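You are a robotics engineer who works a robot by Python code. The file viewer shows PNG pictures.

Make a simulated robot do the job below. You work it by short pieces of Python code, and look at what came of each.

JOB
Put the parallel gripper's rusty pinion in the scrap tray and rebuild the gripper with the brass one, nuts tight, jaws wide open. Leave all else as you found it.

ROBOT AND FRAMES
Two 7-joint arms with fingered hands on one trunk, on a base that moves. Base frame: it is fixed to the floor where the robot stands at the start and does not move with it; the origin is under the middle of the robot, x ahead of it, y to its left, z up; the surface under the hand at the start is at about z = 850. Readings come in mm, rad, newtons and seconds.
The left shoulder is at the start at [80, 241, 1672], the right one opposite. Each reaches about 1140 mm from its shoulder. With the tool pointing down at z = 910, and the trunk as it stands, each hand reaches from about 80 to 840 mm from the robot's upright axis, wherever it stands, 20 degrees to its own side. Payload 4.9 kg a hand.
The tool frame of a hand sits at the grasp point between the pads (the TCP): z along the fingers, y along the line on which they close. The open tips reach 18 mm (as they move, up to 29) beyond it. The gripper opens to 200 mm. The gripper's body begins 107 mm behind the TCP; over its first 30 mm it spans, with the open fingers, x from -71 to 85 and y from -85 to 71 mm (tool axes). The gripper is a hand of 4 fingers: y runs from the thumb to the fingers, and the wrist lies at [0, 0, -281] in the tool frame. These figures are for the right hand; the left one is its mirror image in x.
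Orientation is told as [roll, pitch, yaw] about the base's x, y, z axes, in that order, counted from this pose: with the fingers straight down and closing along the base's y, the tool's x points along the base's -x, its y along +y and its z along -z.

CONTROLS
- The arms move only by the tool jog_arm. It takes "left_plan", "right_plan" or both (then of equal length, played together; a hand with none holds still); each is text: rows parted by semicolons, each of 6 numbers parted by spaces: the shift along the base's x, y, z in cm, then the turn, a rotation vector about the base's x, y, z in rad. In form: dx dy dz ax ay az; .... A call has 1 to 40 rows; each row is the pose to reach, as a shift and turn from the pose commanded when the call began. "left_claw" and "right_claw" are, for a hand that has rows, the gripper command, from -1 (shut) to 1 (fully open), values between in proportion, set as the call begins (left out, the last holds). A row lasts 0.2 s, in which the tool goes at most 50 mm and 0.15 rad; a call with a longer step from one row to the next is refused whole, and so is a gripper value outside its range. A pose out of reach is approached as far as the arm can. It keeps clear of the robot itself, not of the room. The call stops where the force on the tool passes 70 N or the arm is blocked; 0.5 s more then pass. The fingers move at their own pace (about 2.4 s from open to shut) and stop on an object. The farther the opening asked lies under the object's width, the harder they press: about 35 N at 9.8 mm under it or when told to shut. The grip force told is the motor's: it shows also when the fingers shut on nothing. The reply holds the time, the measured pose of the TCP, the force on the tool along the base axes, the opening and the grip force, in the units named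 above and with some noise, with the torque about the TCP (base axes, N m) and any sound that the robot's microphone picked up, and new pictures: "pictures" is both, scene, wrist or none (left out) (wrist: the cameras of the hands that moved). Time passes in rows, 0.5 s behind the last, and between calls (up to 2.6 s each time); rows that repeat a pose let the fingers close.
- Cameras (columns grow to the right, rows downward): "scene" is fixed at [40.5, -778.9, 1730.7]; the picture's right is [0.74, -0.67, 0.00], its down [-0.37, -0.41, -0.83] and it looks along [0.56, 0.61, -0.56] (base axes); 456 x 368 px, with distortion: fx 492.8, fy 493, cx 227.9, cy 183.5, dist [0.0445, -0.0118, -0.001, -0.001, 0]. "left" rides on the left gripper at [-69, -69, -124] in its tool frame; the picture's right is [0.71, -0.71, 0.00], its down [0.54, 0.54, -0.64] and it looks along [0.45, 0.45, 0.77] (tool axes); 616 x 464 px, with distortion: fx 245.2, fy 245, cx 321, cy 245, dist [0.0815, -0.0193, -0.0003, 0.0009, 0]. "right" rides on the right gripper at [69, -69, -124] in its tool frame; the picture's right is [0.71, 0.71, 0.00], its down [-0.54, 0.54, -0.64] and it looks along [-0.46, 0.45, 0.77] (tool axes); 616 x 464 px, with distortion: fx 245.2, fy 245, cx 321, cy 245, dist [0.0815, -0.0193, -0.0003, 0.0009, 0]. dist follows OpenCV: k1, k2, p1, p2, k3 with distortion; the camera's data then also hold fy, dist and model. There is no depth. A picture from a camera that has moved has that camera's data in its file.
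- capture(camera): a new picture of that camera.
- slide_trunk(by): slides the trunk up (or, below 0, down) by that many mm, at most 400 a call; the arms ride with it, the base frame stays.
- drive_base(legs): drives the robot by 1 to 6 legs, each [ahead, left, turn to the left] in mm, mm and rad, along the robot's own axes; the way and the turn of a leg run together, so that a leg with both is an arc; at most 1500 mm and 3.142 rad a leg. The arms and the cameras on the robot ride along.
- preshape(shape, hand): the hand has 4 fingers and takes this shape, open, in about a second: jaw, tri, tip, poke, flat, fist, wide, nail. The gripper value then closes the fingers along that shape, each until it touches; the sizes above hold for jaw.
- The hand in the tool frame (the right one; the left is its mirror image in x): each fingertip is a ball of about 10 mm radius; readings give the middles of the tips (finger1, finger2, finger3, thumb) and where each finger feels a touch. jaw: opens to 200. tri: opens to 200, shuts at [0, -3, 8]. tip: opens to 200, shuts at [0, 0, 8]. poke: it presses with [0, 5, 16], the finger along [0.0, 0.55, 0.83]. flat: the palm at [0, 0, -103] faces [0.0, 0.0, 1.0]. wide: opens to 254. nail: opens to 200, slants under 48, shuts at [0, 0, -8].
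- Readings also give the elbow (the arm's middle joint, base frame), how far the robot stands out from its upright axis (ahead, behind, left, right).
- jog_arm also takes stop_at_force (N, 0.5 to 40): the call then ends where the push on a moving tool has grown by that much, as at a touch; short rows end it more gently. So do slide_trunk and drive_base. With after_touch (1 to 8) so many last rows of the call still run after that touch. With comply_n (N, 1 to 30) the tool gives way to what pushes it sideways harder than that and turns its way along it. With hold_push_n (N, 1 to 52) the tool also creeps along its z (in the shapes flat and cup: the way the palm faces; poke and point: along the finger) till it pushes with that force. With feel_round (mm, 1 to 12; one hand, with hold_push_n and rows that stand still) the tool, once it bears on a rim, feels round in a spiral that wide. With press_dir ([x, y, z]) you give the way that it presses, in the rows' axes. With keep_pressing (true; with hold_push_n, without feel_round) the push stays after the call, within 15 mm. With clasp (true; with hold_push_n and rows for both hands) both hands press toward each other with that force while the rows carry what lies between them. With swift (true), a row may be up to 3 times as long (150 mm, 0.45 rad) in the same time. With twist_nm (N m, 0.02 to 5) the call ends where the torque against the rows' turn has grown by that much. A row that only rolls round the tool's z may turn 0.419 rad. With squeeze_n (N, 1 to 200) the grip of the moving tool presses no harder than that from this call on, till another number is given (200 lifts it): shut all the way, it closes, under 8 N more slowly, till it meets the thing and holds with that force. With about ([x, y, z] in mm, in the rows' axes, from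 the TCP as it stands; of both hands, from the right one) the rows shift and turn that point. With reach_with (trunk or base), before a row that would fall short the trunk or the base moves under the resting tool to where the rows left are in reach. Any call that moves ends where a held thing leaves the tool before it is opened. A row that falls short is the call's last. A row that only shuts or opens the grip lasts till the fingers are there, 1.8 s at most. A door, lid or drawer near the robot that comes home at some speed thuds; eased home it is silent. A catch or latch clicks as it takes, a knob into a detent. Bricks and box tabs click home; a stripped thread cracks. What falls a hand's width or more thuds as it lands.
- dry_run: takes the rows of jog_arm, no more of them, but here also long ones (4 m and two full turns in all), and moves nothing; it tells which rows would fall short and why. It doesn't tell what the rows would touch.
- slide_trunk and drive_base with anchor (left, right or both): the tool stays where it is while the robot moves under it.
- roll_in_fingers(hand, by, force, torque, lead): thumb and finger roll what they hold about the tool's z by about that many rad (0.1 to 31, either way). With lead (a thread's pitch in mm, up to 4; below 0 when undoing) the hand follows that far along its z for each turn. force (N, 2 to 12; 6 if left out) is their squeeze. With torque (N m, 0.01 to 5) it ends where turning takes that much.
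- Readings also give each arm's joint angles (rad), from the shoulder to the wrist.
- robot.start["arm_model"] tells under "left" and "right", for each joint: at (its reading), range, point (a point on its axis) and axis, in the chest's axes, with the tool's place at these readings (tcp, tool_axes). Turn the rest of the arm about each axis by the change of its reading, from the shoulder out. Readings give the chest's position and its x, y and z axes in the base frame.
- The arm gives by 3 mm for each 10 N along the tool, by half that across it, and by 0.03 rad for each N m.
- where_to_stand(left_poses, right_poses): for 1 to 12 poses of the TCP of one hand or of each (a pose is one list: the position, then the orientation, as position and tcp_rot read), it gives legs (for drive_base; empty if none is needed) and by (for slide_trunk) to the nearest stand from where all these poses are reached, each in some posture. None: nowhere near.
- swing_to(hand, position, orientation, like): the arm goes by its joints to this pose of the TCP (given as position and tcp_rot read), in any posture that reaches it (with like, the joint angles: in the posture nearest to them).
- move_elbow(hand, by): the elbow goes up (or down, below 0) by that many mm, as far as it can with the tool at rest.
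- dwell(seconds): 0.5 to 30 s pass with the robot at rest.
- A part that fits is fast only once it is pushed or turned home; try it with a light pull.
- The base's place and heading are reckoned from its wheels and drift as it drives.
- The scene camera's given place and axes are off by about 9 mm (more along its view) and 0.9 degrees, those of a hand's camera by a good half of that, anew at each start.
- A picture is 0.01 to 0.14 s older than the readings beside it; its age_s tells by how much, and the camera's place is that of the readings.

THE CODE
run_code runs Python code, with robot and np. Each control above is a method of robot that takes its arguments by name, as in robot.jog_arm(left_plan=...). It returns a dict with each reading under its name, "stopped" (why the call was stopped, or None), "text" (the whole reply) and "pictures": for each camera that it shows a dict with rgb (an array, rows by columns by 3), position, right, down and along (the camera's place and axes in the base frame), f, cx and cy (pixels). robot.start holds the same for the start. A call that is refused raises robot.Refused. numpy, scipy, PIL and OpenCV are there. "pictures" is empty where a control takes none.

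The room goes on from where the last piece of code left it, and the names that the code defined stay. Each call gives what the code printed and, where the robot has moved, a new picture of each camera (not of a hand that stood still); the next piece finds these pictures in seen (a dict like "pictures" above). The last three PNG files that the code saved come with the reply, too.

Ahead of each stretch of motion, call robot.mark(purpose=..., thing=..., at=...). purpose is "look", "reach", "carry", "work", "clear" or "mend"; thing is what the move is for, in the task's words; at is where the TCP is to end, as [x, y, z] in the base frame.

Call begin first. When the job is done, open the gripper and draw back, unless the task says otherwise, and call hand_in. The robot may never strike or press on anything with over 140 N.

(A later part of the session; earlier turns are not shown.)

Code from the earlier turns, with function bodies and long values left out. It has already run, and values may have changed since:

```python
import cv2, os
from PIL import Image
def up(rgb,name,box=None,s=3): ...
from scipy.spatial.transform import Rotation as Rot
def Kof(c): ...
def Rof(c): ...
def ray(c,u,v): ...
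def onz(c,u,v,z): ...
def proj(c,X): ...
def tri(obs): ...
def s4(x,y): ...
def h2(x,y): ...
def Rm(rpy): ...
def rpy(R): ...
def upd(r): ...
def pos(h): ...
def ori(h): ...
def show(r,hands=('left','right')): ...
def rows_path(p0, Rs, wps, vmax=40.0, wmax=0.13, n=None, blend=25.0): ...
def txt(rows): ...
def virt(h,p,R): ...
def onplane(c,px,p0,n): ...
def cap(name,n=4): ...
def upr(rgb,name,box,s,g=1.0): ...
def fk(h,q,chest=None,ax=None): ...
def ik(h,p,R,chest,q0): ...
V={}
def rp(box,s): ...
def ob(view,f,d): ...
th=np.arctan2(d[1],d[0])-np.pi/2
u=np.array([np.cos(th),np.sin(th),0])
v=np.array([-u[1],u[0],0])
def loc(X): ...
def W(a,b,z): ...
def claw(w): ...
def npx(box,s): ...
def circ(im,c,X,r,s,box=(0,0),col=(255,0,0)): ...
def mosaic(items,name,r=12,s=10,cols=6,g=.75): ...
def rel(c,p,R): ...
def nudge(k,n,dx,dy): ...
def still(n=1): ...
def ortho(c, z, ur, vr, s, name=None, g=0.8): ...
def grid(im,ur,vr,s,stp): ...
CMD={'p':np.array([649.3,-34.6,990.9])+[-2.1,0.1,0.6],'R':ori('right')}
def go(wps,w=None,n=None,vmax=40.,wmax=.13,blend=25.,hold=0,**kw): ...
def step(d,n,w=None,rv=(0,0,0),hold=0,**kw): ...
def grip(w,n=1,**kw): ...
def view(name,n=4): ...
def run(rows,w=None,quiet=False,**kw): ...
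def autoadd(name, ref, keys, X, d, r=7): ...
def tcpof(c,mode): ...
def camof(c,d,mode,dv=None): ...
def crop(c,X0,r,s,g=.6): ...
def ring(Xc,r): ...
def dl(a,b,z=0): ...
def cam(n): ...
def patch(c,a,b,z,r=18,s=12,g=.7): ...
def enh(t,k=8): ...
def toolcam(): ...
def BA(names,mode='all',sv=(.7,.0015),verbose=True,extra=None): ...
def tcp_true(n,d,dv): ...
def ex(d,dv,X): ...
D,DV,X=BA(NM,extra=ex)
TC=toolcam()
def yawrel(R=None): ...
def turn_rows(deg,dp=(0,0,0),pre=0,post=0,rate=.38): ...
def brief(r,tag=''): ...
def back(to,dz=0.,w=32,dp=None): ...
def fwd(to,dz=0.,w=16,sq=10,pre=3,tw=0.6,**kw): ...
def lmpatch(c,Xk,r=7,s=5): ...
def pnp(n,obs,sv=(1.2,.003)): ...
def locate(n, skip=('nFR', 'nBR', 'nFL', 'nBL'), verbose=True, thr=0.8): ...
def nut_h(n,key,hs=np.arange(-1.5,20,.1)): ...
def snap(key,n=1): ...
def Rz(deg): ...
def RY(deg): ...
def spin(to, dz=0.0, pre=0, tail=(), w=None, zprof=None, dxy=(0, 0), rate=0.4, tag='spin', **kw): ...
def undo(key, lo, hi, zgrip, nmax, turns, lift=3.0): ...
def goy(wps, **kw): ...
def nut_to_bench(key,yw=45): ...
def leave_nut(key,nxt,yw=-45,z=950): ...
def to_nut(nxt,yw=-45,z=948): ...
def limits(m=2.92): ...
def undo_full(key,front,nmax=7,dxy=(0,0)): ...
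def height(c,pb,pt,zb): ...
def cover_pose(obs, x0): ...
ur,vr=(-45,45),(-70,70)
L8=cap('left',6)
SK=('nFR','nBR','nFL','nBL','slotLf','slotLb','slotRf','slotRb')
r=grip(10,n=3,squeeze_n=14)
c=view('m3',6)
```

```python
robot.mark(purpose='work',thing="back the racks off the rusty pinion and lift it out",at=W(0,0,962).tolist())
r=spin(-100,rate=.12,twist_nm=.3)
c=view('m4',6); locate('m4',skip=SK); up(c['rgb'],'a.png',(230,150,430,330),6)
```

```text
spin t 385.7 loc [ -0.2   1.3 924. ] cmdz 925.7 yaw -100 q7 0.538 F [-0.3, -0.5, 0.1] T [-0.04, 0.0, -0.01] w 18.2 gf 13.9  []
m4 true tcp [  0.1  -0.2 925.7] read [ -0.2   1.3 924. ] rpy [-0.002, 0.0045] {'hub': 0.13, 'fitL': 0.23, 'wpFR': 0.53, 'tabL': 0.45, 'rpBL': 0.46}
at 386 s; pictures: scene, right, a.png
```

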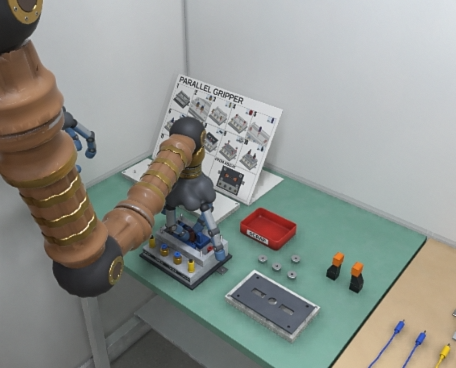

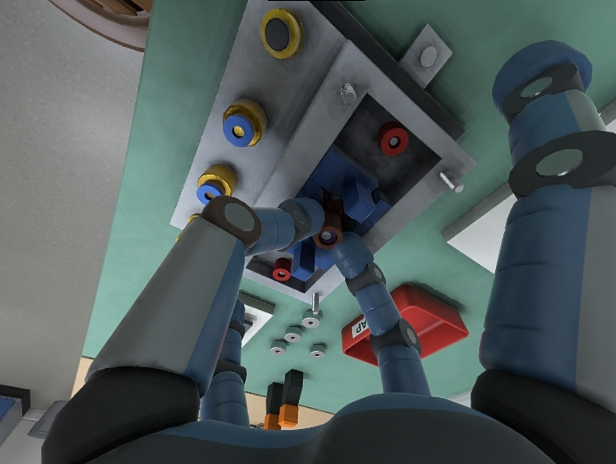

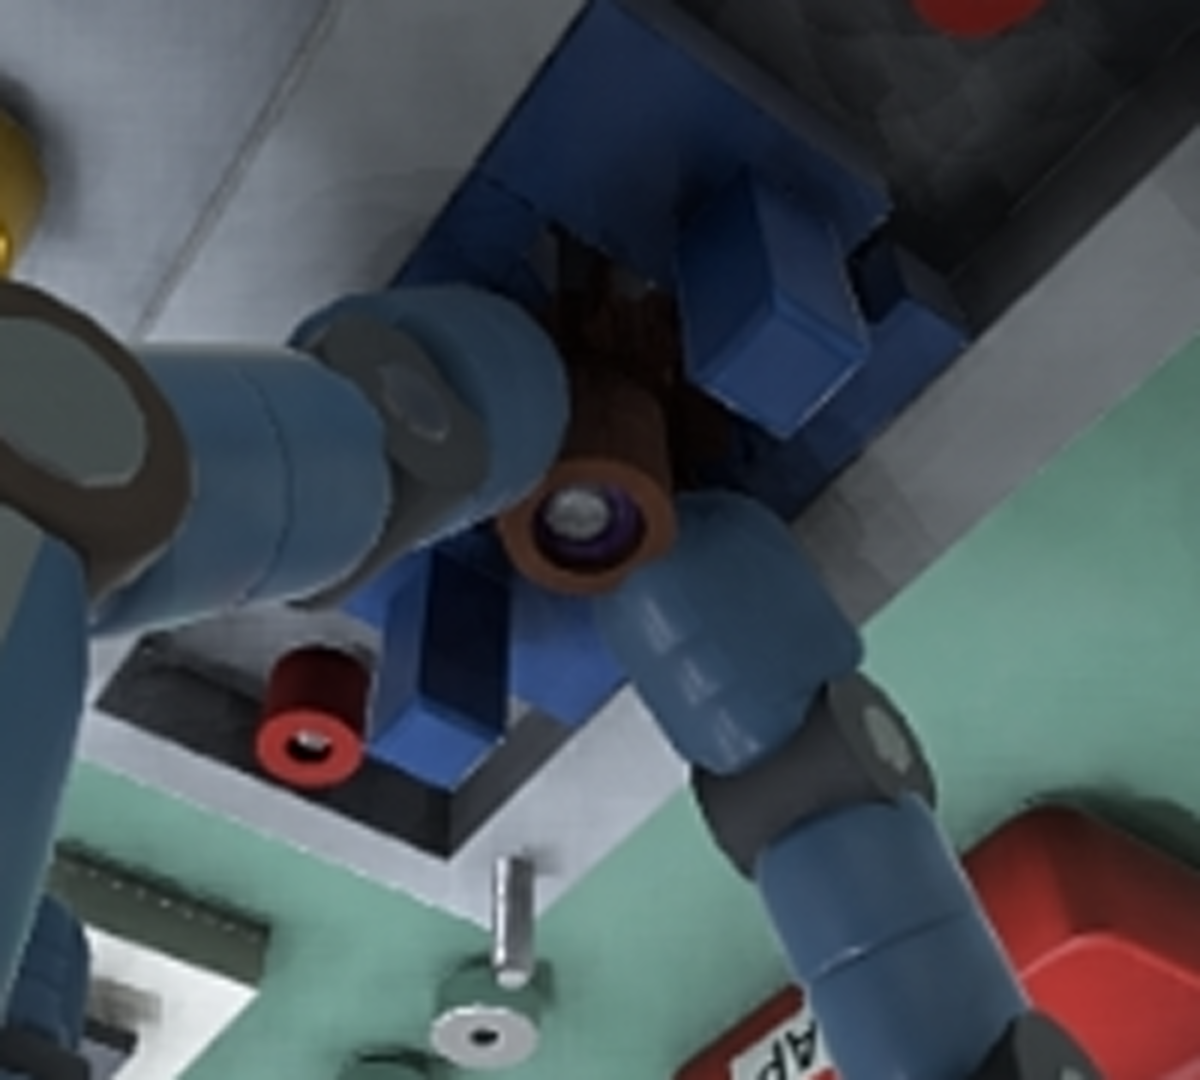

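```python
r=run([np.r_[0,0,z,0,0,0] for z in (2,5,9,13,17,21,25,29,33,38,43,48)],stop_at_force=12)
c=view('m5',6); locate('m5',skip=SK+('hub',)); up(c['rgb'],'a.png',(230,120,430,300),6)
L9=cap('left',6); upr(L9['rgb'],'b.png',(0,90,170,230),7,.6)
```

```text
t 388.4 stopped: None
  right p [641.2, 11.2, 973.4] rot [-0.002, 0.009, -1.6] F [0.3, -0.6, -1.4] T [0.0, 0.05, 0.01] w 17.6 gf 13.5
  | right_touch: [-, [0.3, 7.9, 7.4], -, [-1.9, -9.0, 6.8]]
  | right joints allow a turn about the tool's z of: [2.443, -3.491]
  loc [  1.6   0.8 973.4] cmd [ -0.    0.7 973.7] tips [[116.2, 0.4, 5.5], [0.3, 16.6, 7.0], [-115.5, -0.6, 7.0], [0.3, -15.9, 6.6]] meanF None
m5 true tcp [  1.4   1.2 974.2] read [  1.6   0.8 973.4] rpy [0.0009, 0.005] {'fitL': 0.38, 'wpFR': 0.28, 'wpscr': 0.17, 'tabL': 0.49, 'chBR': 0.25, 'rpBL': 0.39}
at 388 s; pictures: scene, right, a.png, b.png
```

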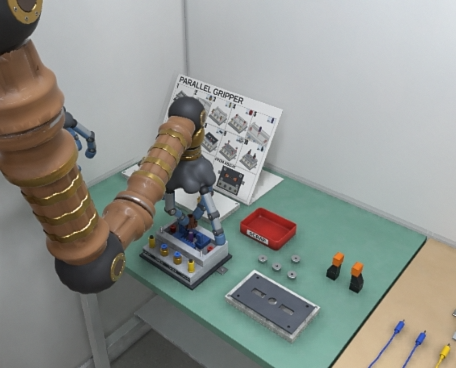

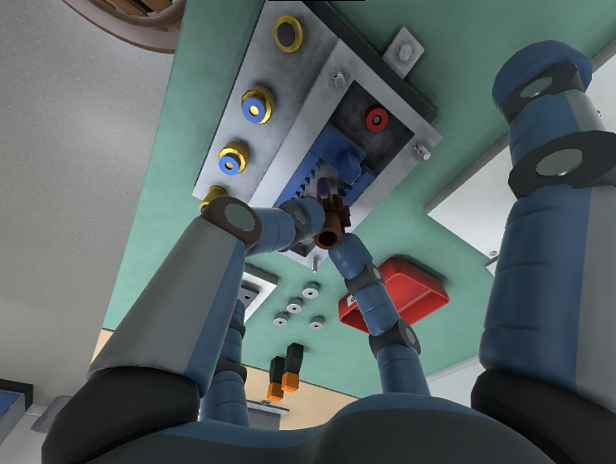

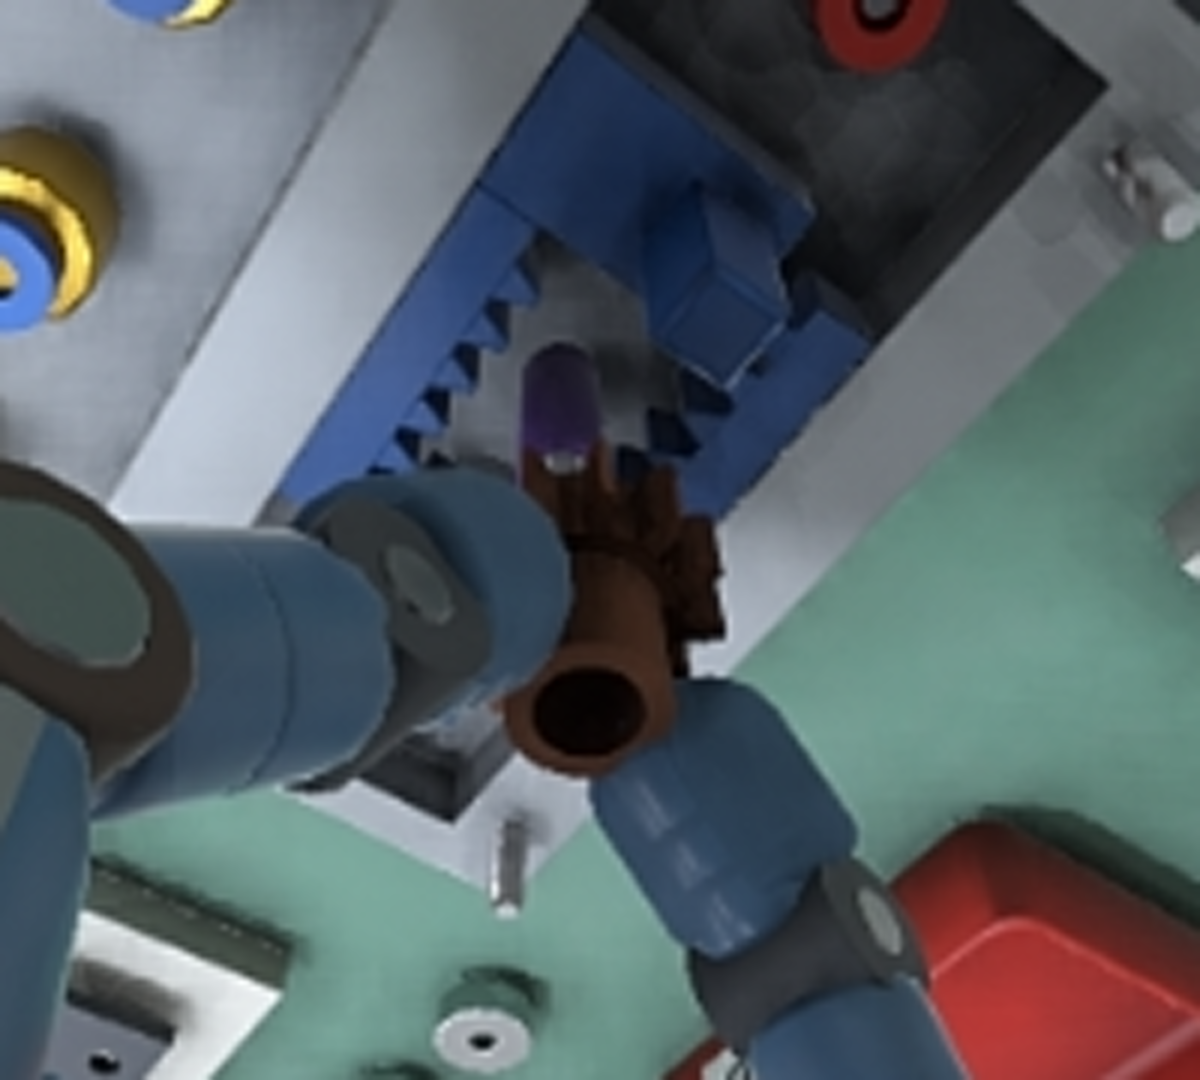

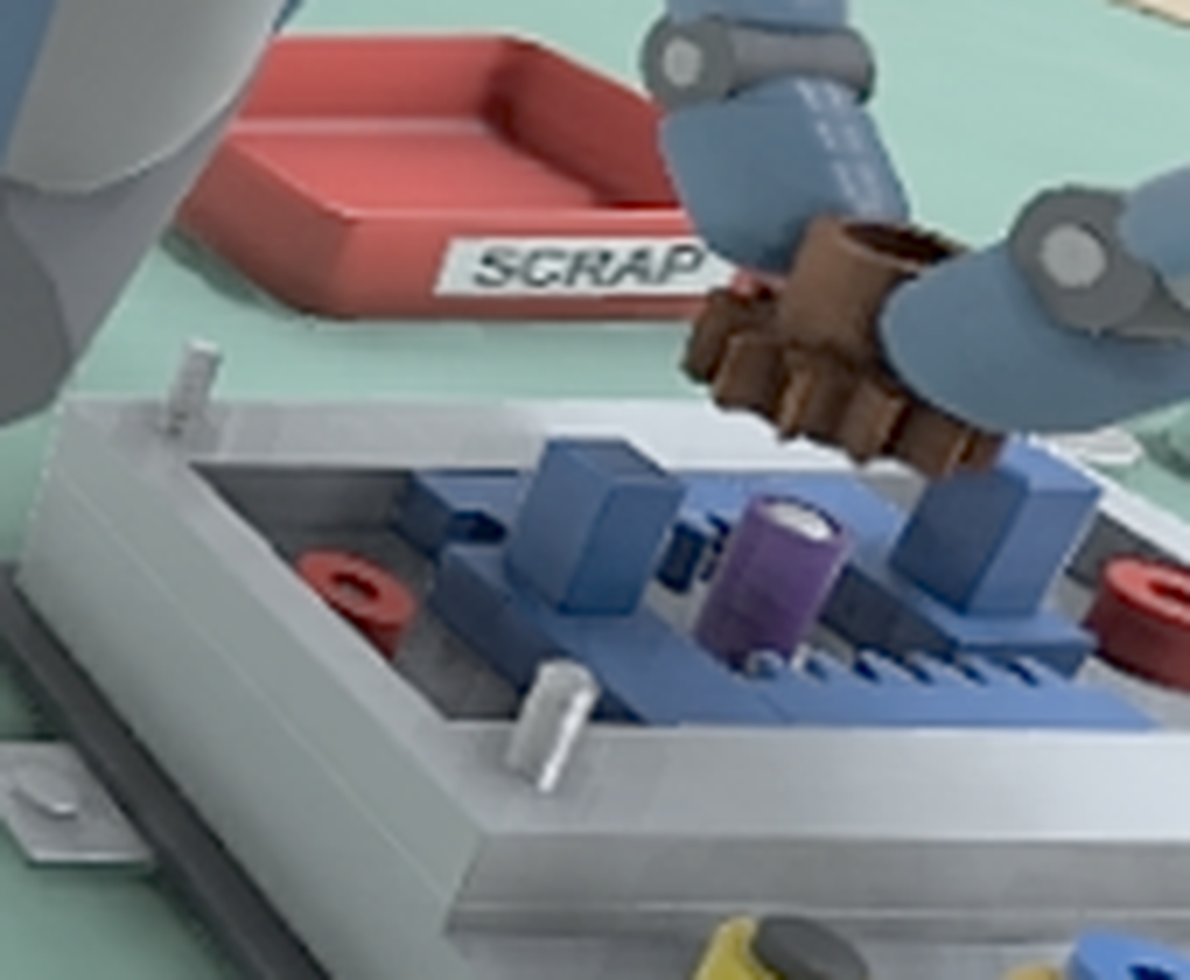

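```python
robot.mark(purpose='carry',thing="the rusty pinion to the scrap tray",at=W(196,-107,888).tolist())
r=goy([(60,-33,980,-97),(196,-107,962,-90),(196,-107,898,-90)],blend=25,vmax=36,quiet=True); brief(r)
r=step([0,0,-20],8,stop_at_force=2.5)
c=view('n1',3); up(c['rgb'],'a.png',(150,60,500,330),3)
```

```text
t 390.9 loc [ 196.7 -107.1  897.5] yaw -90 F [-0.2, -0.2, -1.3] T [-0.01, 0.01, -0.03] w 17.6 gf 13.8 spare 116.2 -115.5 touch [None, [1.4, 8.1, 7.6], None, [-1.2, -8.8, 7.1]]  []
t 392.6 stopped: stopped in row 6 (right hand): the force on the tool changed by as much as was asked; the commanded pose now lies on the row's line, as far along as the tool got
  right p [849.7, -67.9, 888.3] rot [-0.003, 0.004, -1.42] F [-0.1, -0.3, 0.4] T [0.0, 0.01, 0.0] w 17.9 gf 13.7
  | right_touch: [-, [-0.6, 9.2, 7.6], -, [-1.1, -9.1, 7.5]]
  | right joints allow a turn about the tool's z of: [3.142, -3.316]
  | stopped in row 6 (right hand): the force on the tool changed by as much as was asked; the commanded pose now lies on the row's line, as far along as the tool got
  loc [ 196.3 -107.8  888.3] cmd [ 196.  -107.   888.3] tips [[116.2, 0.4, 5.5], [0.3, 16.6, 7.0], [-115.5, -0.6, 7.0], [0.3, -15.9, 6.6]] meanF None
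at 393 s; pictures: scene, right, a.png
```

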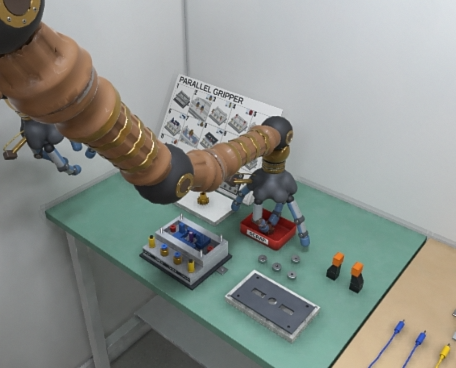

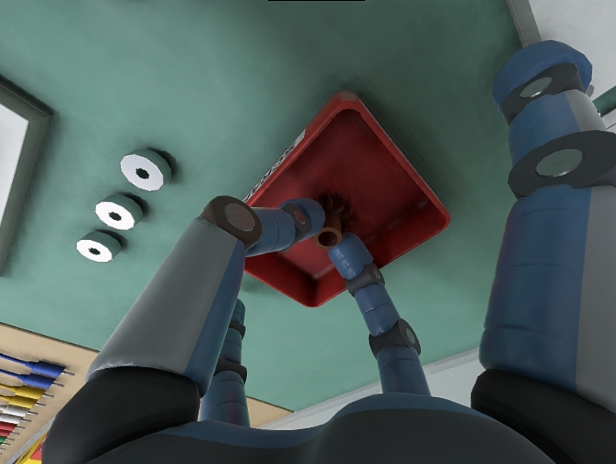

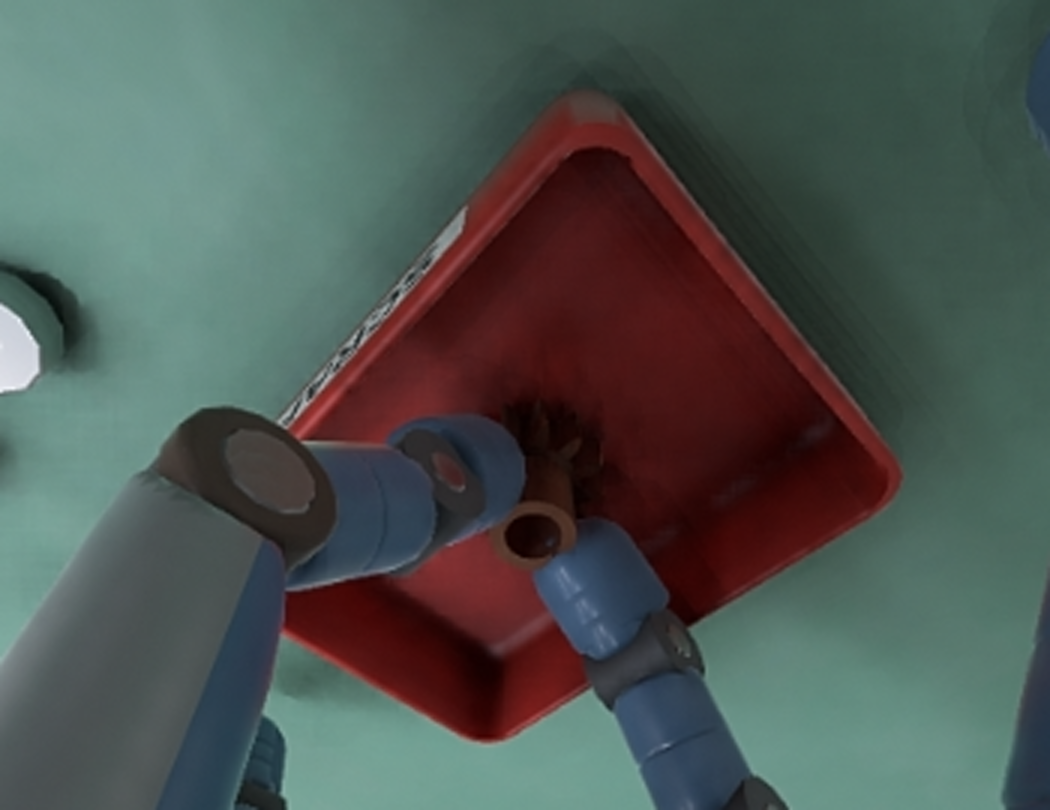

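```python
ur,vr=(-35,35),(-50,60)
A_=grid(ortho(cam('m5'),905,ur,vr,12,g=.55),ur,vr,12,10); Image.fromarray(A_).save('a.png')
lb=loc(X['brass']); print(lb)
T=[]
for n in ('s19','s14','c3','h3','e7','m2'):
    ur,vr=(lb[0]-25,lb[0]+25),(lb[1]-25,lb[1]+25)
    t=ortho(cam(n),880,ur,vr,9,g=.7); cv2.circle(t,(225,225),int(17*9),(255,0,0),1); cv2.circle(t,(225,225),3,(255,0,0),1); T.append(t[:450,:450])
Image.fromarray(np.vstack([np.hstack(T[:3]),np.hstack(T[3:])])).save('b.png')
```

```text
[171.6 113.  898.4]
at 393 s; pictures: a.png, b.png
```

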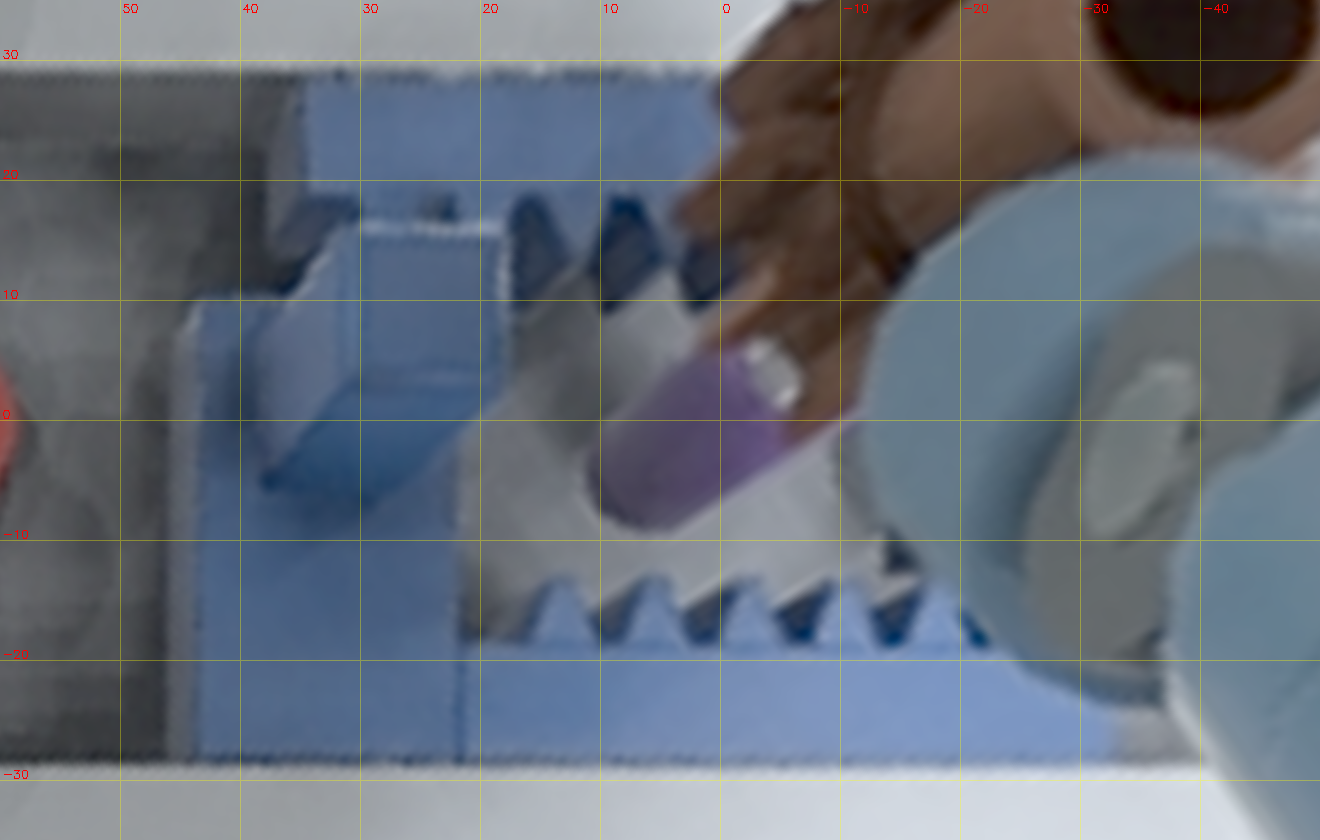

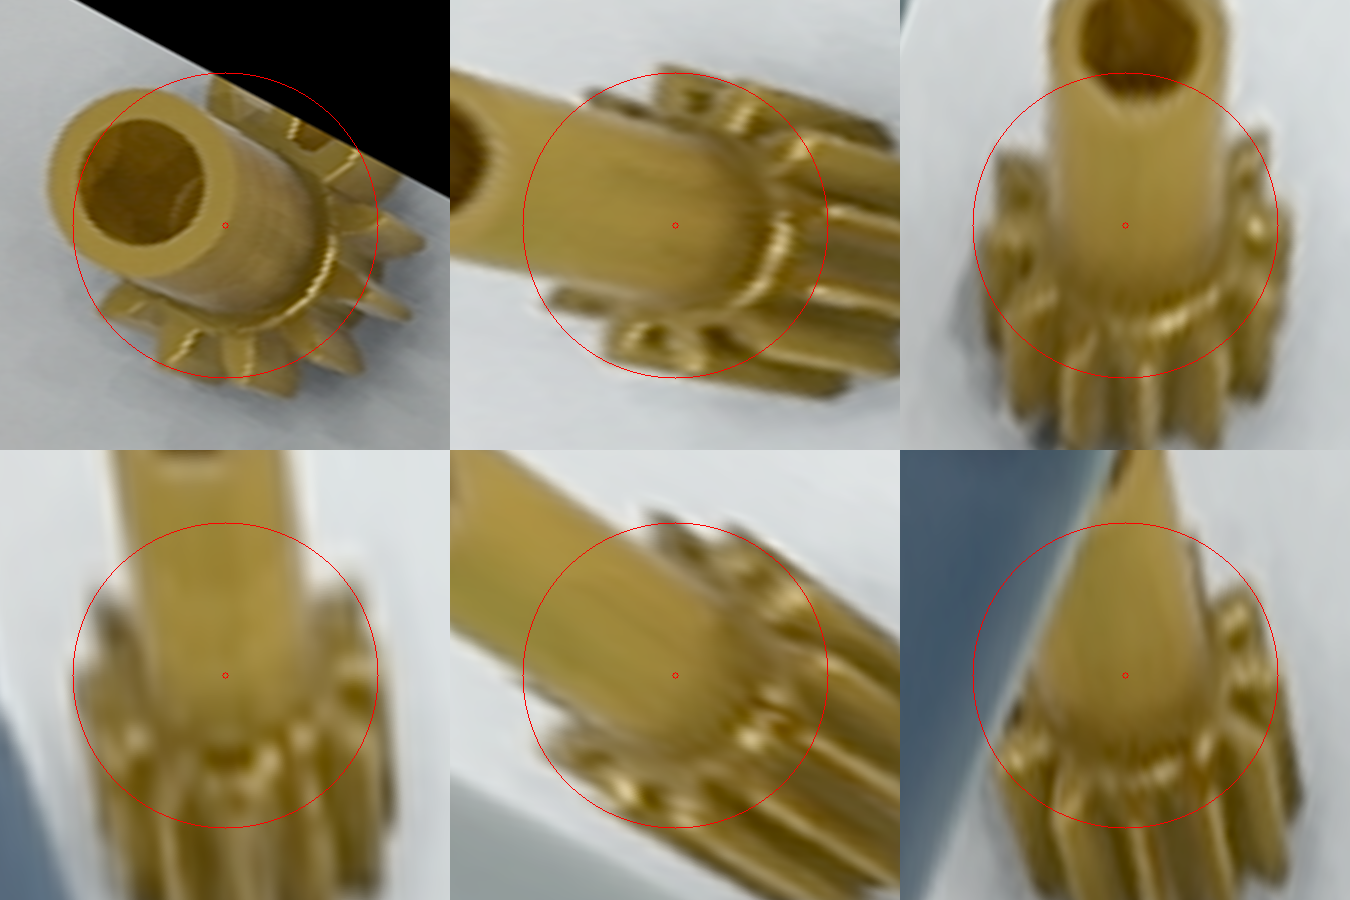

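```python
robot.mark(purpose='clear',thing="the rusty pinion in the scrap tray",at=W(196,-107,925).tolist())
r=run([[0,0,dz,0,0,0] for dz in (0,0,4,18,38)],w=38,quiet=True); brief(r)
view('n2',2); e1=pos('right')[2]-CMD['p'][2]; e1b=tcpof(V['n2'],'cam')[0][2]-CMD['p'][2]; CMD['p'][2]+=(e1+e1b)/2; print(e1,e1b)
up(V['n2']['rgb'],'b.png',(150,60,500,330),3)
robot.mark(purpose='reach',thing="the brass pinion",at=W(171.6,113,901).tolist())
r=goy([(190,-60,950,-89),(171.6,113,950,-85),(171.6,113,932,-85)],blend=14,vmax=36)
c=view('o1',6); locate('o1',skip=SK); up(c['rgb'],'a.png',(230,120,430,300),6)
```

```text
t 395.1 loc [ 195.4 -107.8  925.9] yaw -90 F [0.5, -0.5, 0.2] T [-0.03, -0.01, -0.01] w 37.7 gf 0.1 spare 146.5 -146.4 touch None  []
-0.36315789473690074 -0.9002605318750057
t 397.5 stopped: None
  right p [793.3, 145.9, 932.3] rot [0.005, 0.007, -1.335] F [0.2, -0.9, -0.6] T [0.0, 0.04, -0.01] w 37.7 gf 0.1
  | right joints allow a turn about the tool's z of: [2.967, -3.491]
  loc [171.7 112.  932.3] cmd [171.6 113.  932. ] tips [[146.5, 0.7, -13.0], [0.6, 28.7, 9.2], [-146.4, 0.1, -12.7], [0.5, -28.8, 8.5]] meanF None
o1 true tcp [171.3 112.3 932.2] read [171.7 112.  932.3] rpy [0.0035, 0.0032] {'wpscr': 0.55, 'chBR': 1.73, 'rpBL': 0.12}
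at 397 s; pictures: scene, right, b.png, a.png
```

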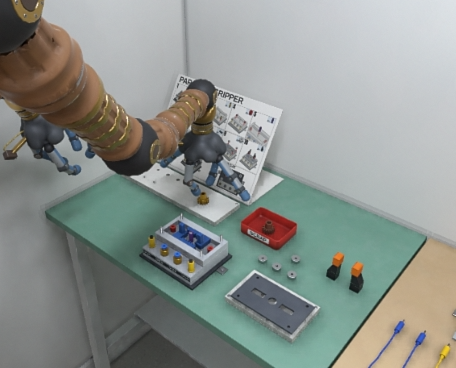

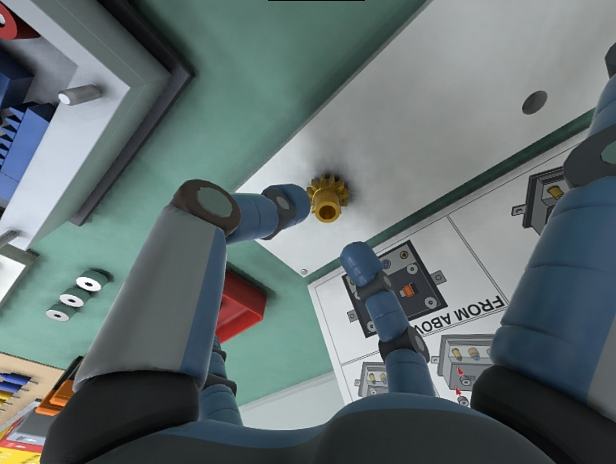

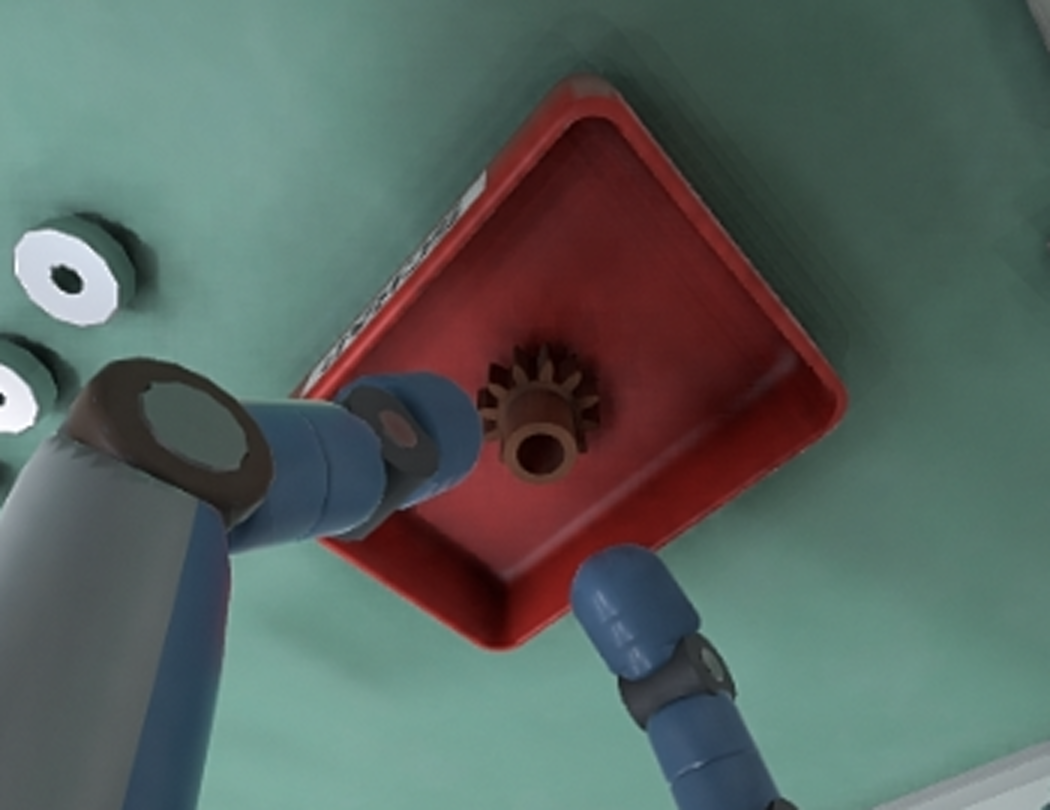

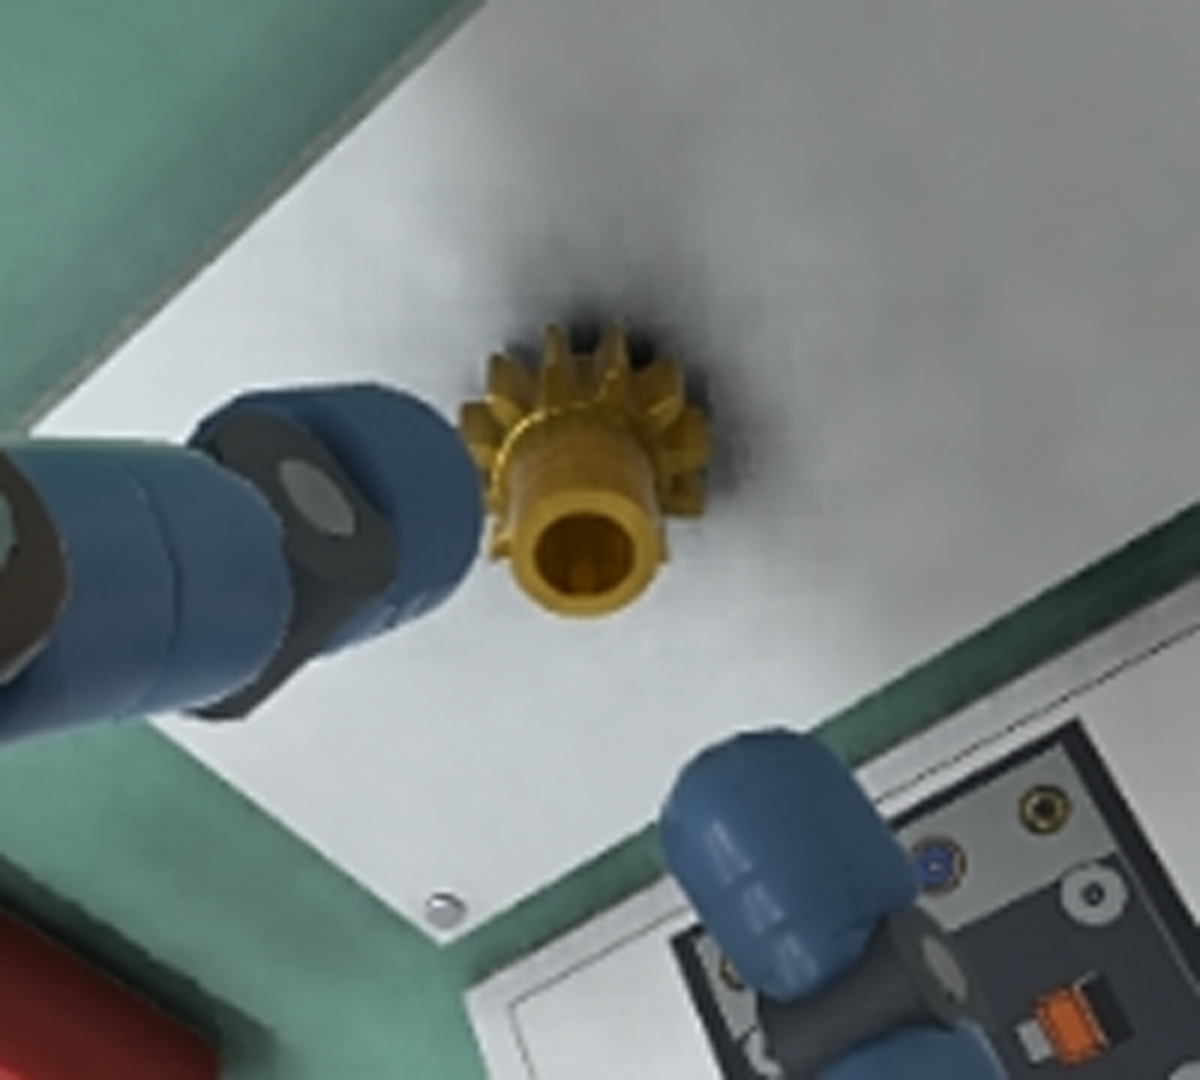

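```python
fo=npx((230,120,430,300),6); c=cam('o1'); p,R=tcp_true('o1',D,DV['o1'])
for z in (897.5,898.4,899.3): print(z,loc(onz(c,*fo(585,553),z)),R.T@(onz(c,*fo(585,553),z)-p))
Xb,e=tri([(c,*fo(585,553)),(cam('s19'),119.5,38)]); print(loc(Xb),e)
def gear(Xc,ph,z):
    pts=[]
    for k in range(12):
        a=np.radians(ph+30*k)+th
        for da,rr in ((-.2,11.9),(-.13,15),(-.035,17.4),(.035,17.4),(.13,15),(.2,11.9)): pts.append([Xc[0]+rr*np.cos(a+da),Xc[1]+rr*np.sin(a+da),z])
    return np.array(pts)
T=[]
Xb=onz(c,*fo(585,553),898.4)
for ph in (3,7):
    t,dr=crop(c,Xb-[0,0,14],32,10,g=.8); dr(gear(Xb,ph,879.5)); dr(gear(Xb,ph,866.4),(0,255,255)); dr(ring(Xb,9.5),(0,0,255)); dr(ring(Xb,6.4),(0,0,255)); T.append(t)
Image.fromarray(np.hstack(T)).save('a.png')
```

```text
897.5 [172.1 113.2 897.5] [ 0.8  0.8 34.7]
898.4 [171.6 113.6 898.4] [ 1.2  0.4 33.8]
899.3 [171.2 113.9 899.3] [ 1.6 -0.1 32.9]
[172.  112.7 896.4] [0.6, 0.6]
at 397 s; pictures: a.png
```

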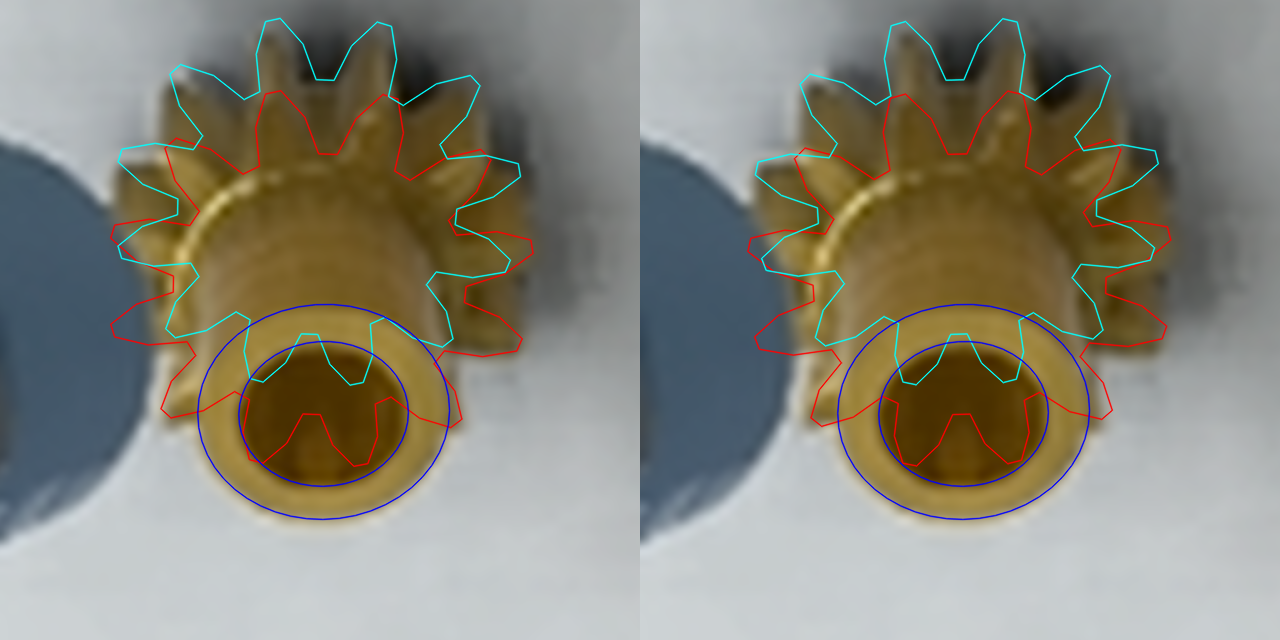

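```python
r=run([np.r_[dl(.8,.9,z),0,0,0] for z in (-7,-18,-28,-31.5)],quiet=True); brief(r)
r=grip(10,n=3,squeeze_n=14)
c=view('o2',4); up(c['rgb'],'b.png',(260,170,400,300),6)
if r['right_width']>14:
    robot.mark(purpose='carry',thing="the brass pinion onto the bush",at=W(0,0,926).tolist())
    r=run([np.r_[0,0,z,0,0,0] for z in (3,9,18,28)],quiet=True,stop_at_force=8); brief(r)
c=view('o3',4); up(c['rgb'],'a.png',(260,170,400,300),6)
```

```text
t 399.4 loc [173.3 113.5 901.1] yaw -85 F [-0.4, 0.4, 0.7] T [-0.01, 0.0, -0.01] w 37.7 gf 0.1 spare 146.5 -146.4 touch None  []
t 401.1 stopped: None
  right p [794.4, 147.4, 900.8] rot [0.001, 0.005, -1.336] F [0.8, 0.0, 0.8] T [0.02, 0.01, 0.0] w 16.4 gf 13.9
  | right_touch: [-, [-0.1, 8.7, 7.3], -, [0.1, -9.8, 6.5]]
  | right joints allow a turn about the tool's z of: [2.793, -3.491]
  loc [173.  113.3 900.8] cmd [172.4 113.9 900.5] tips [[124.3, 0.0, 3.3], [-0.2, 14.9, 7.1], [-119.6, 0.1, 3.8], [0.8, -16.0, 6.5]] meanF [-0.03, 0.16, 0.03]
 t 402.7 loc [173.1 112.  930. ] yaw -85 F [-0.4, 0.0, -1.3] T [0.02, 0.02, 0.01] w 15.8 gf 13.7 spare 116.3 -116.4 touch [None, [-0.4, 8.2, 7.1], None, [0.4, -10.4, 7.7]]  []
at 403 s; pictures: scene, right, b.png, a.png
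```

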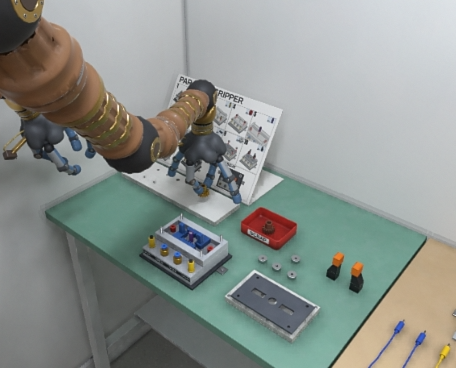

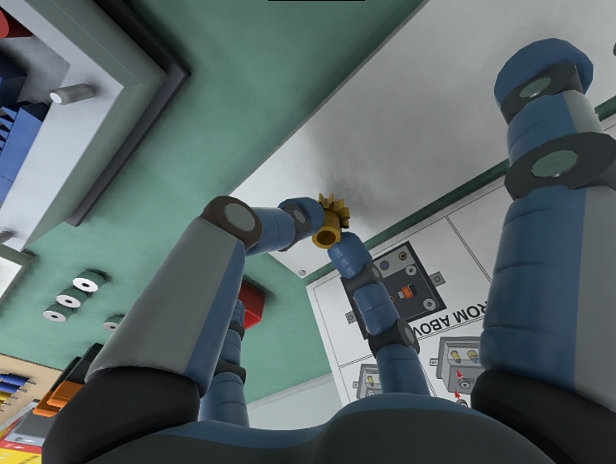

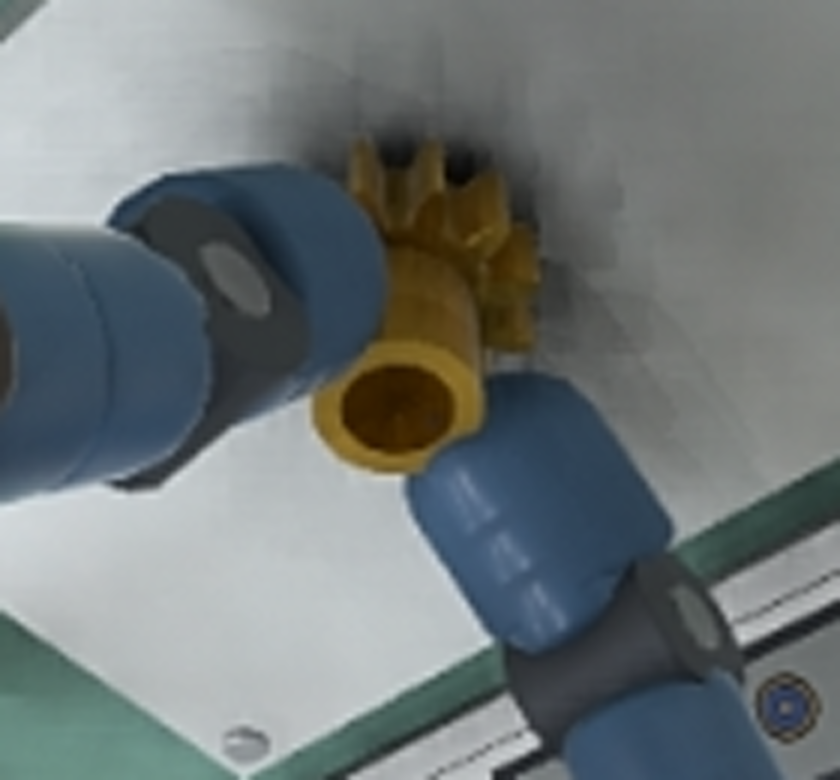

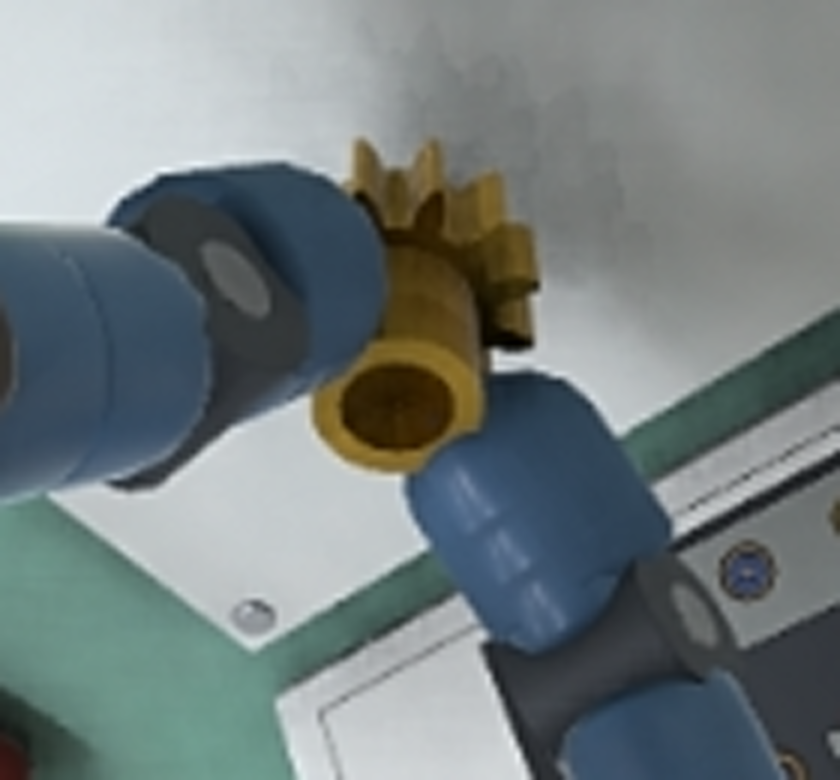

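```python
def inhand_gear(n,px,ztop,ph_tool,tilt=(0,0)):
    c=dict(TC,rgb=V[n]['rgb']); T0=onz(TC,*px,ztop); Rt=Rot.from_rotvec([tilt[0],tilt[1],0]).as_matrix()
    def G(dz):
        pts=[]
        for k in range(12):
            a=np.radians(ph_tool+30*k)
            for da,rr in ((-.2,11.9),(-.13,15),(-.035,17.4),(.035,17.4),(.13,15),(.2,11.9)): pts.append([rr*np.cos(a+da),rr*np.sin(a+da),dz])
        return T0+np.array(pts)@Rt.T
    t,dr=crop(c,T0+[0,0,14],34,10,g=.6); dr(G(18.5)); dr(G(31),(0,255,255)); dr(ring(T0,9.5),(0,0,255)); dr(ring(T0,6.4),(0,0,255))
    print(n,'top',T0,'bottom',T0+Rt@[0,0,31]); return t
fp=npx((260,170,400,300),6)
def ph_tool(ph,yawr):
    d=RY(yawr).T@(u*np.cos(np.radians(ph))+v*np.sin(np.radians(ph))); return np.degrees(np.arctan2(d[1],d[0]))%30
print(ph_tool(4.3,-85),ph_tool(-3.5,-100),ph_tool(-9.5,-100))
T=[inhand_gear('o3',fp(399,407),3.3,ph_tool(4.3,-85)),inhand_gear('m5',fo(588,712),3.3,ph_tool(-6,-100))]
Image.fromarray(np.hstack(T)).save('a.png')
```

```text
0.6999999999999886 23.500000000000014 29.5
o3 top [0.  0.  3.3] bottom [ 0.   0.  34.3]
m5 top [0.2 1.2 3.3] bottom [ 0.2  1.2 34.3]
at 403 s; pictures: a.png
```

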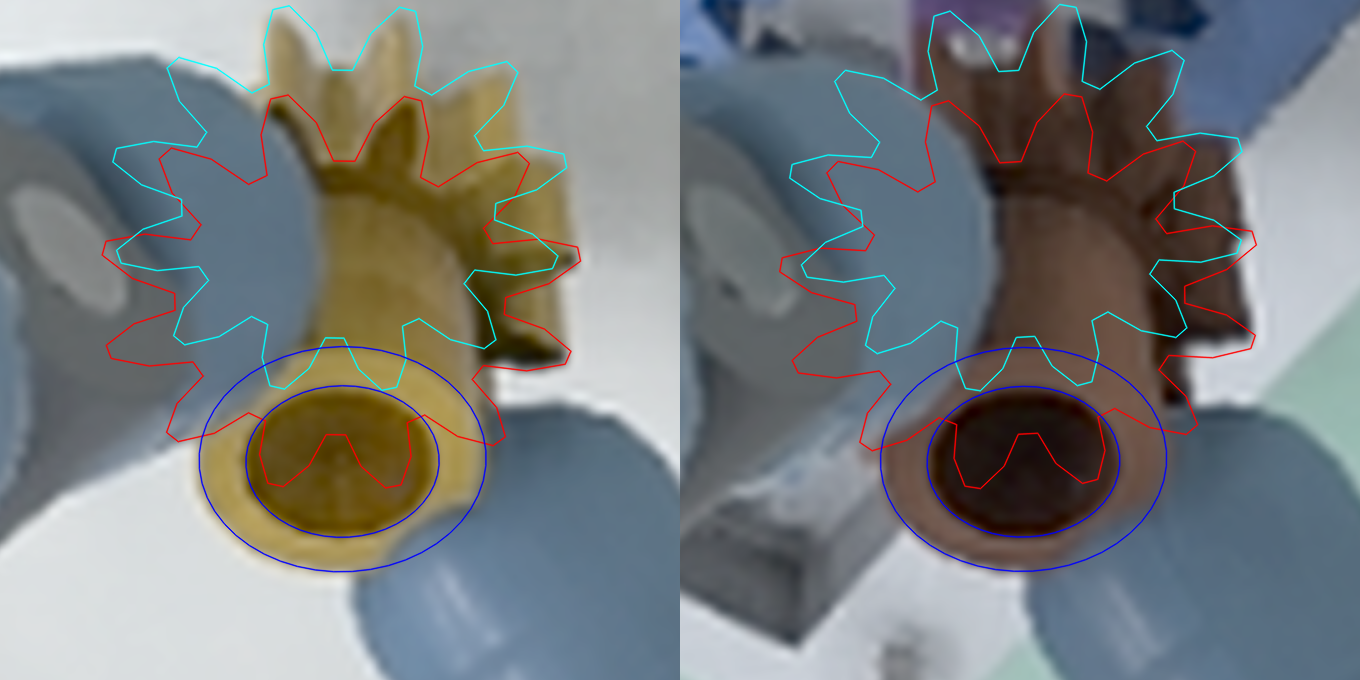

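```python
r=goy([(150,99,982,-86),(0,0,982,-92.5),(0,0,960,-92.5)],blend=14,vmax=34,quiet=True); brief(r)
c=view('p1',6); p,R=locate('p1',skip=SK+('hub',)); print('bore bottom',loc(p+R@[0,0,34.3]))
up(c['rgb'],'a.png',(230,120,430,300),6)
L10=cap('left',6); upr(L10['rgb'],'b.png',(0,90,170,230),7,.6)
```

```text
t 405.8 loc [  0.2   0.6 959.4] yaw -92 F [-0.4, -0.2, -1.2] T [-0.02, 0.02, -0.01] w 15.8 gf 13.7 spare 116.3 -116.4 touch [None, [-0.3, 8.2, 7.1], None, [0.0, -9.8, 7.0]]  []
p1 true tcp [  0.2  -0.6 959.6] read [  0.2   0.6 959.4] rpy [-0.001, -0.0016] {'wpFR': 0.12, 'silR': 0.13, 'wpscr': 0.36, 'tabL': 0.11, 'chBR': 0.42, 'rpBL': 0.22}
bore bottom [  0.2  -0.7 925.3]
at 406 s; pictures: scene, right, a.png, b.png
```

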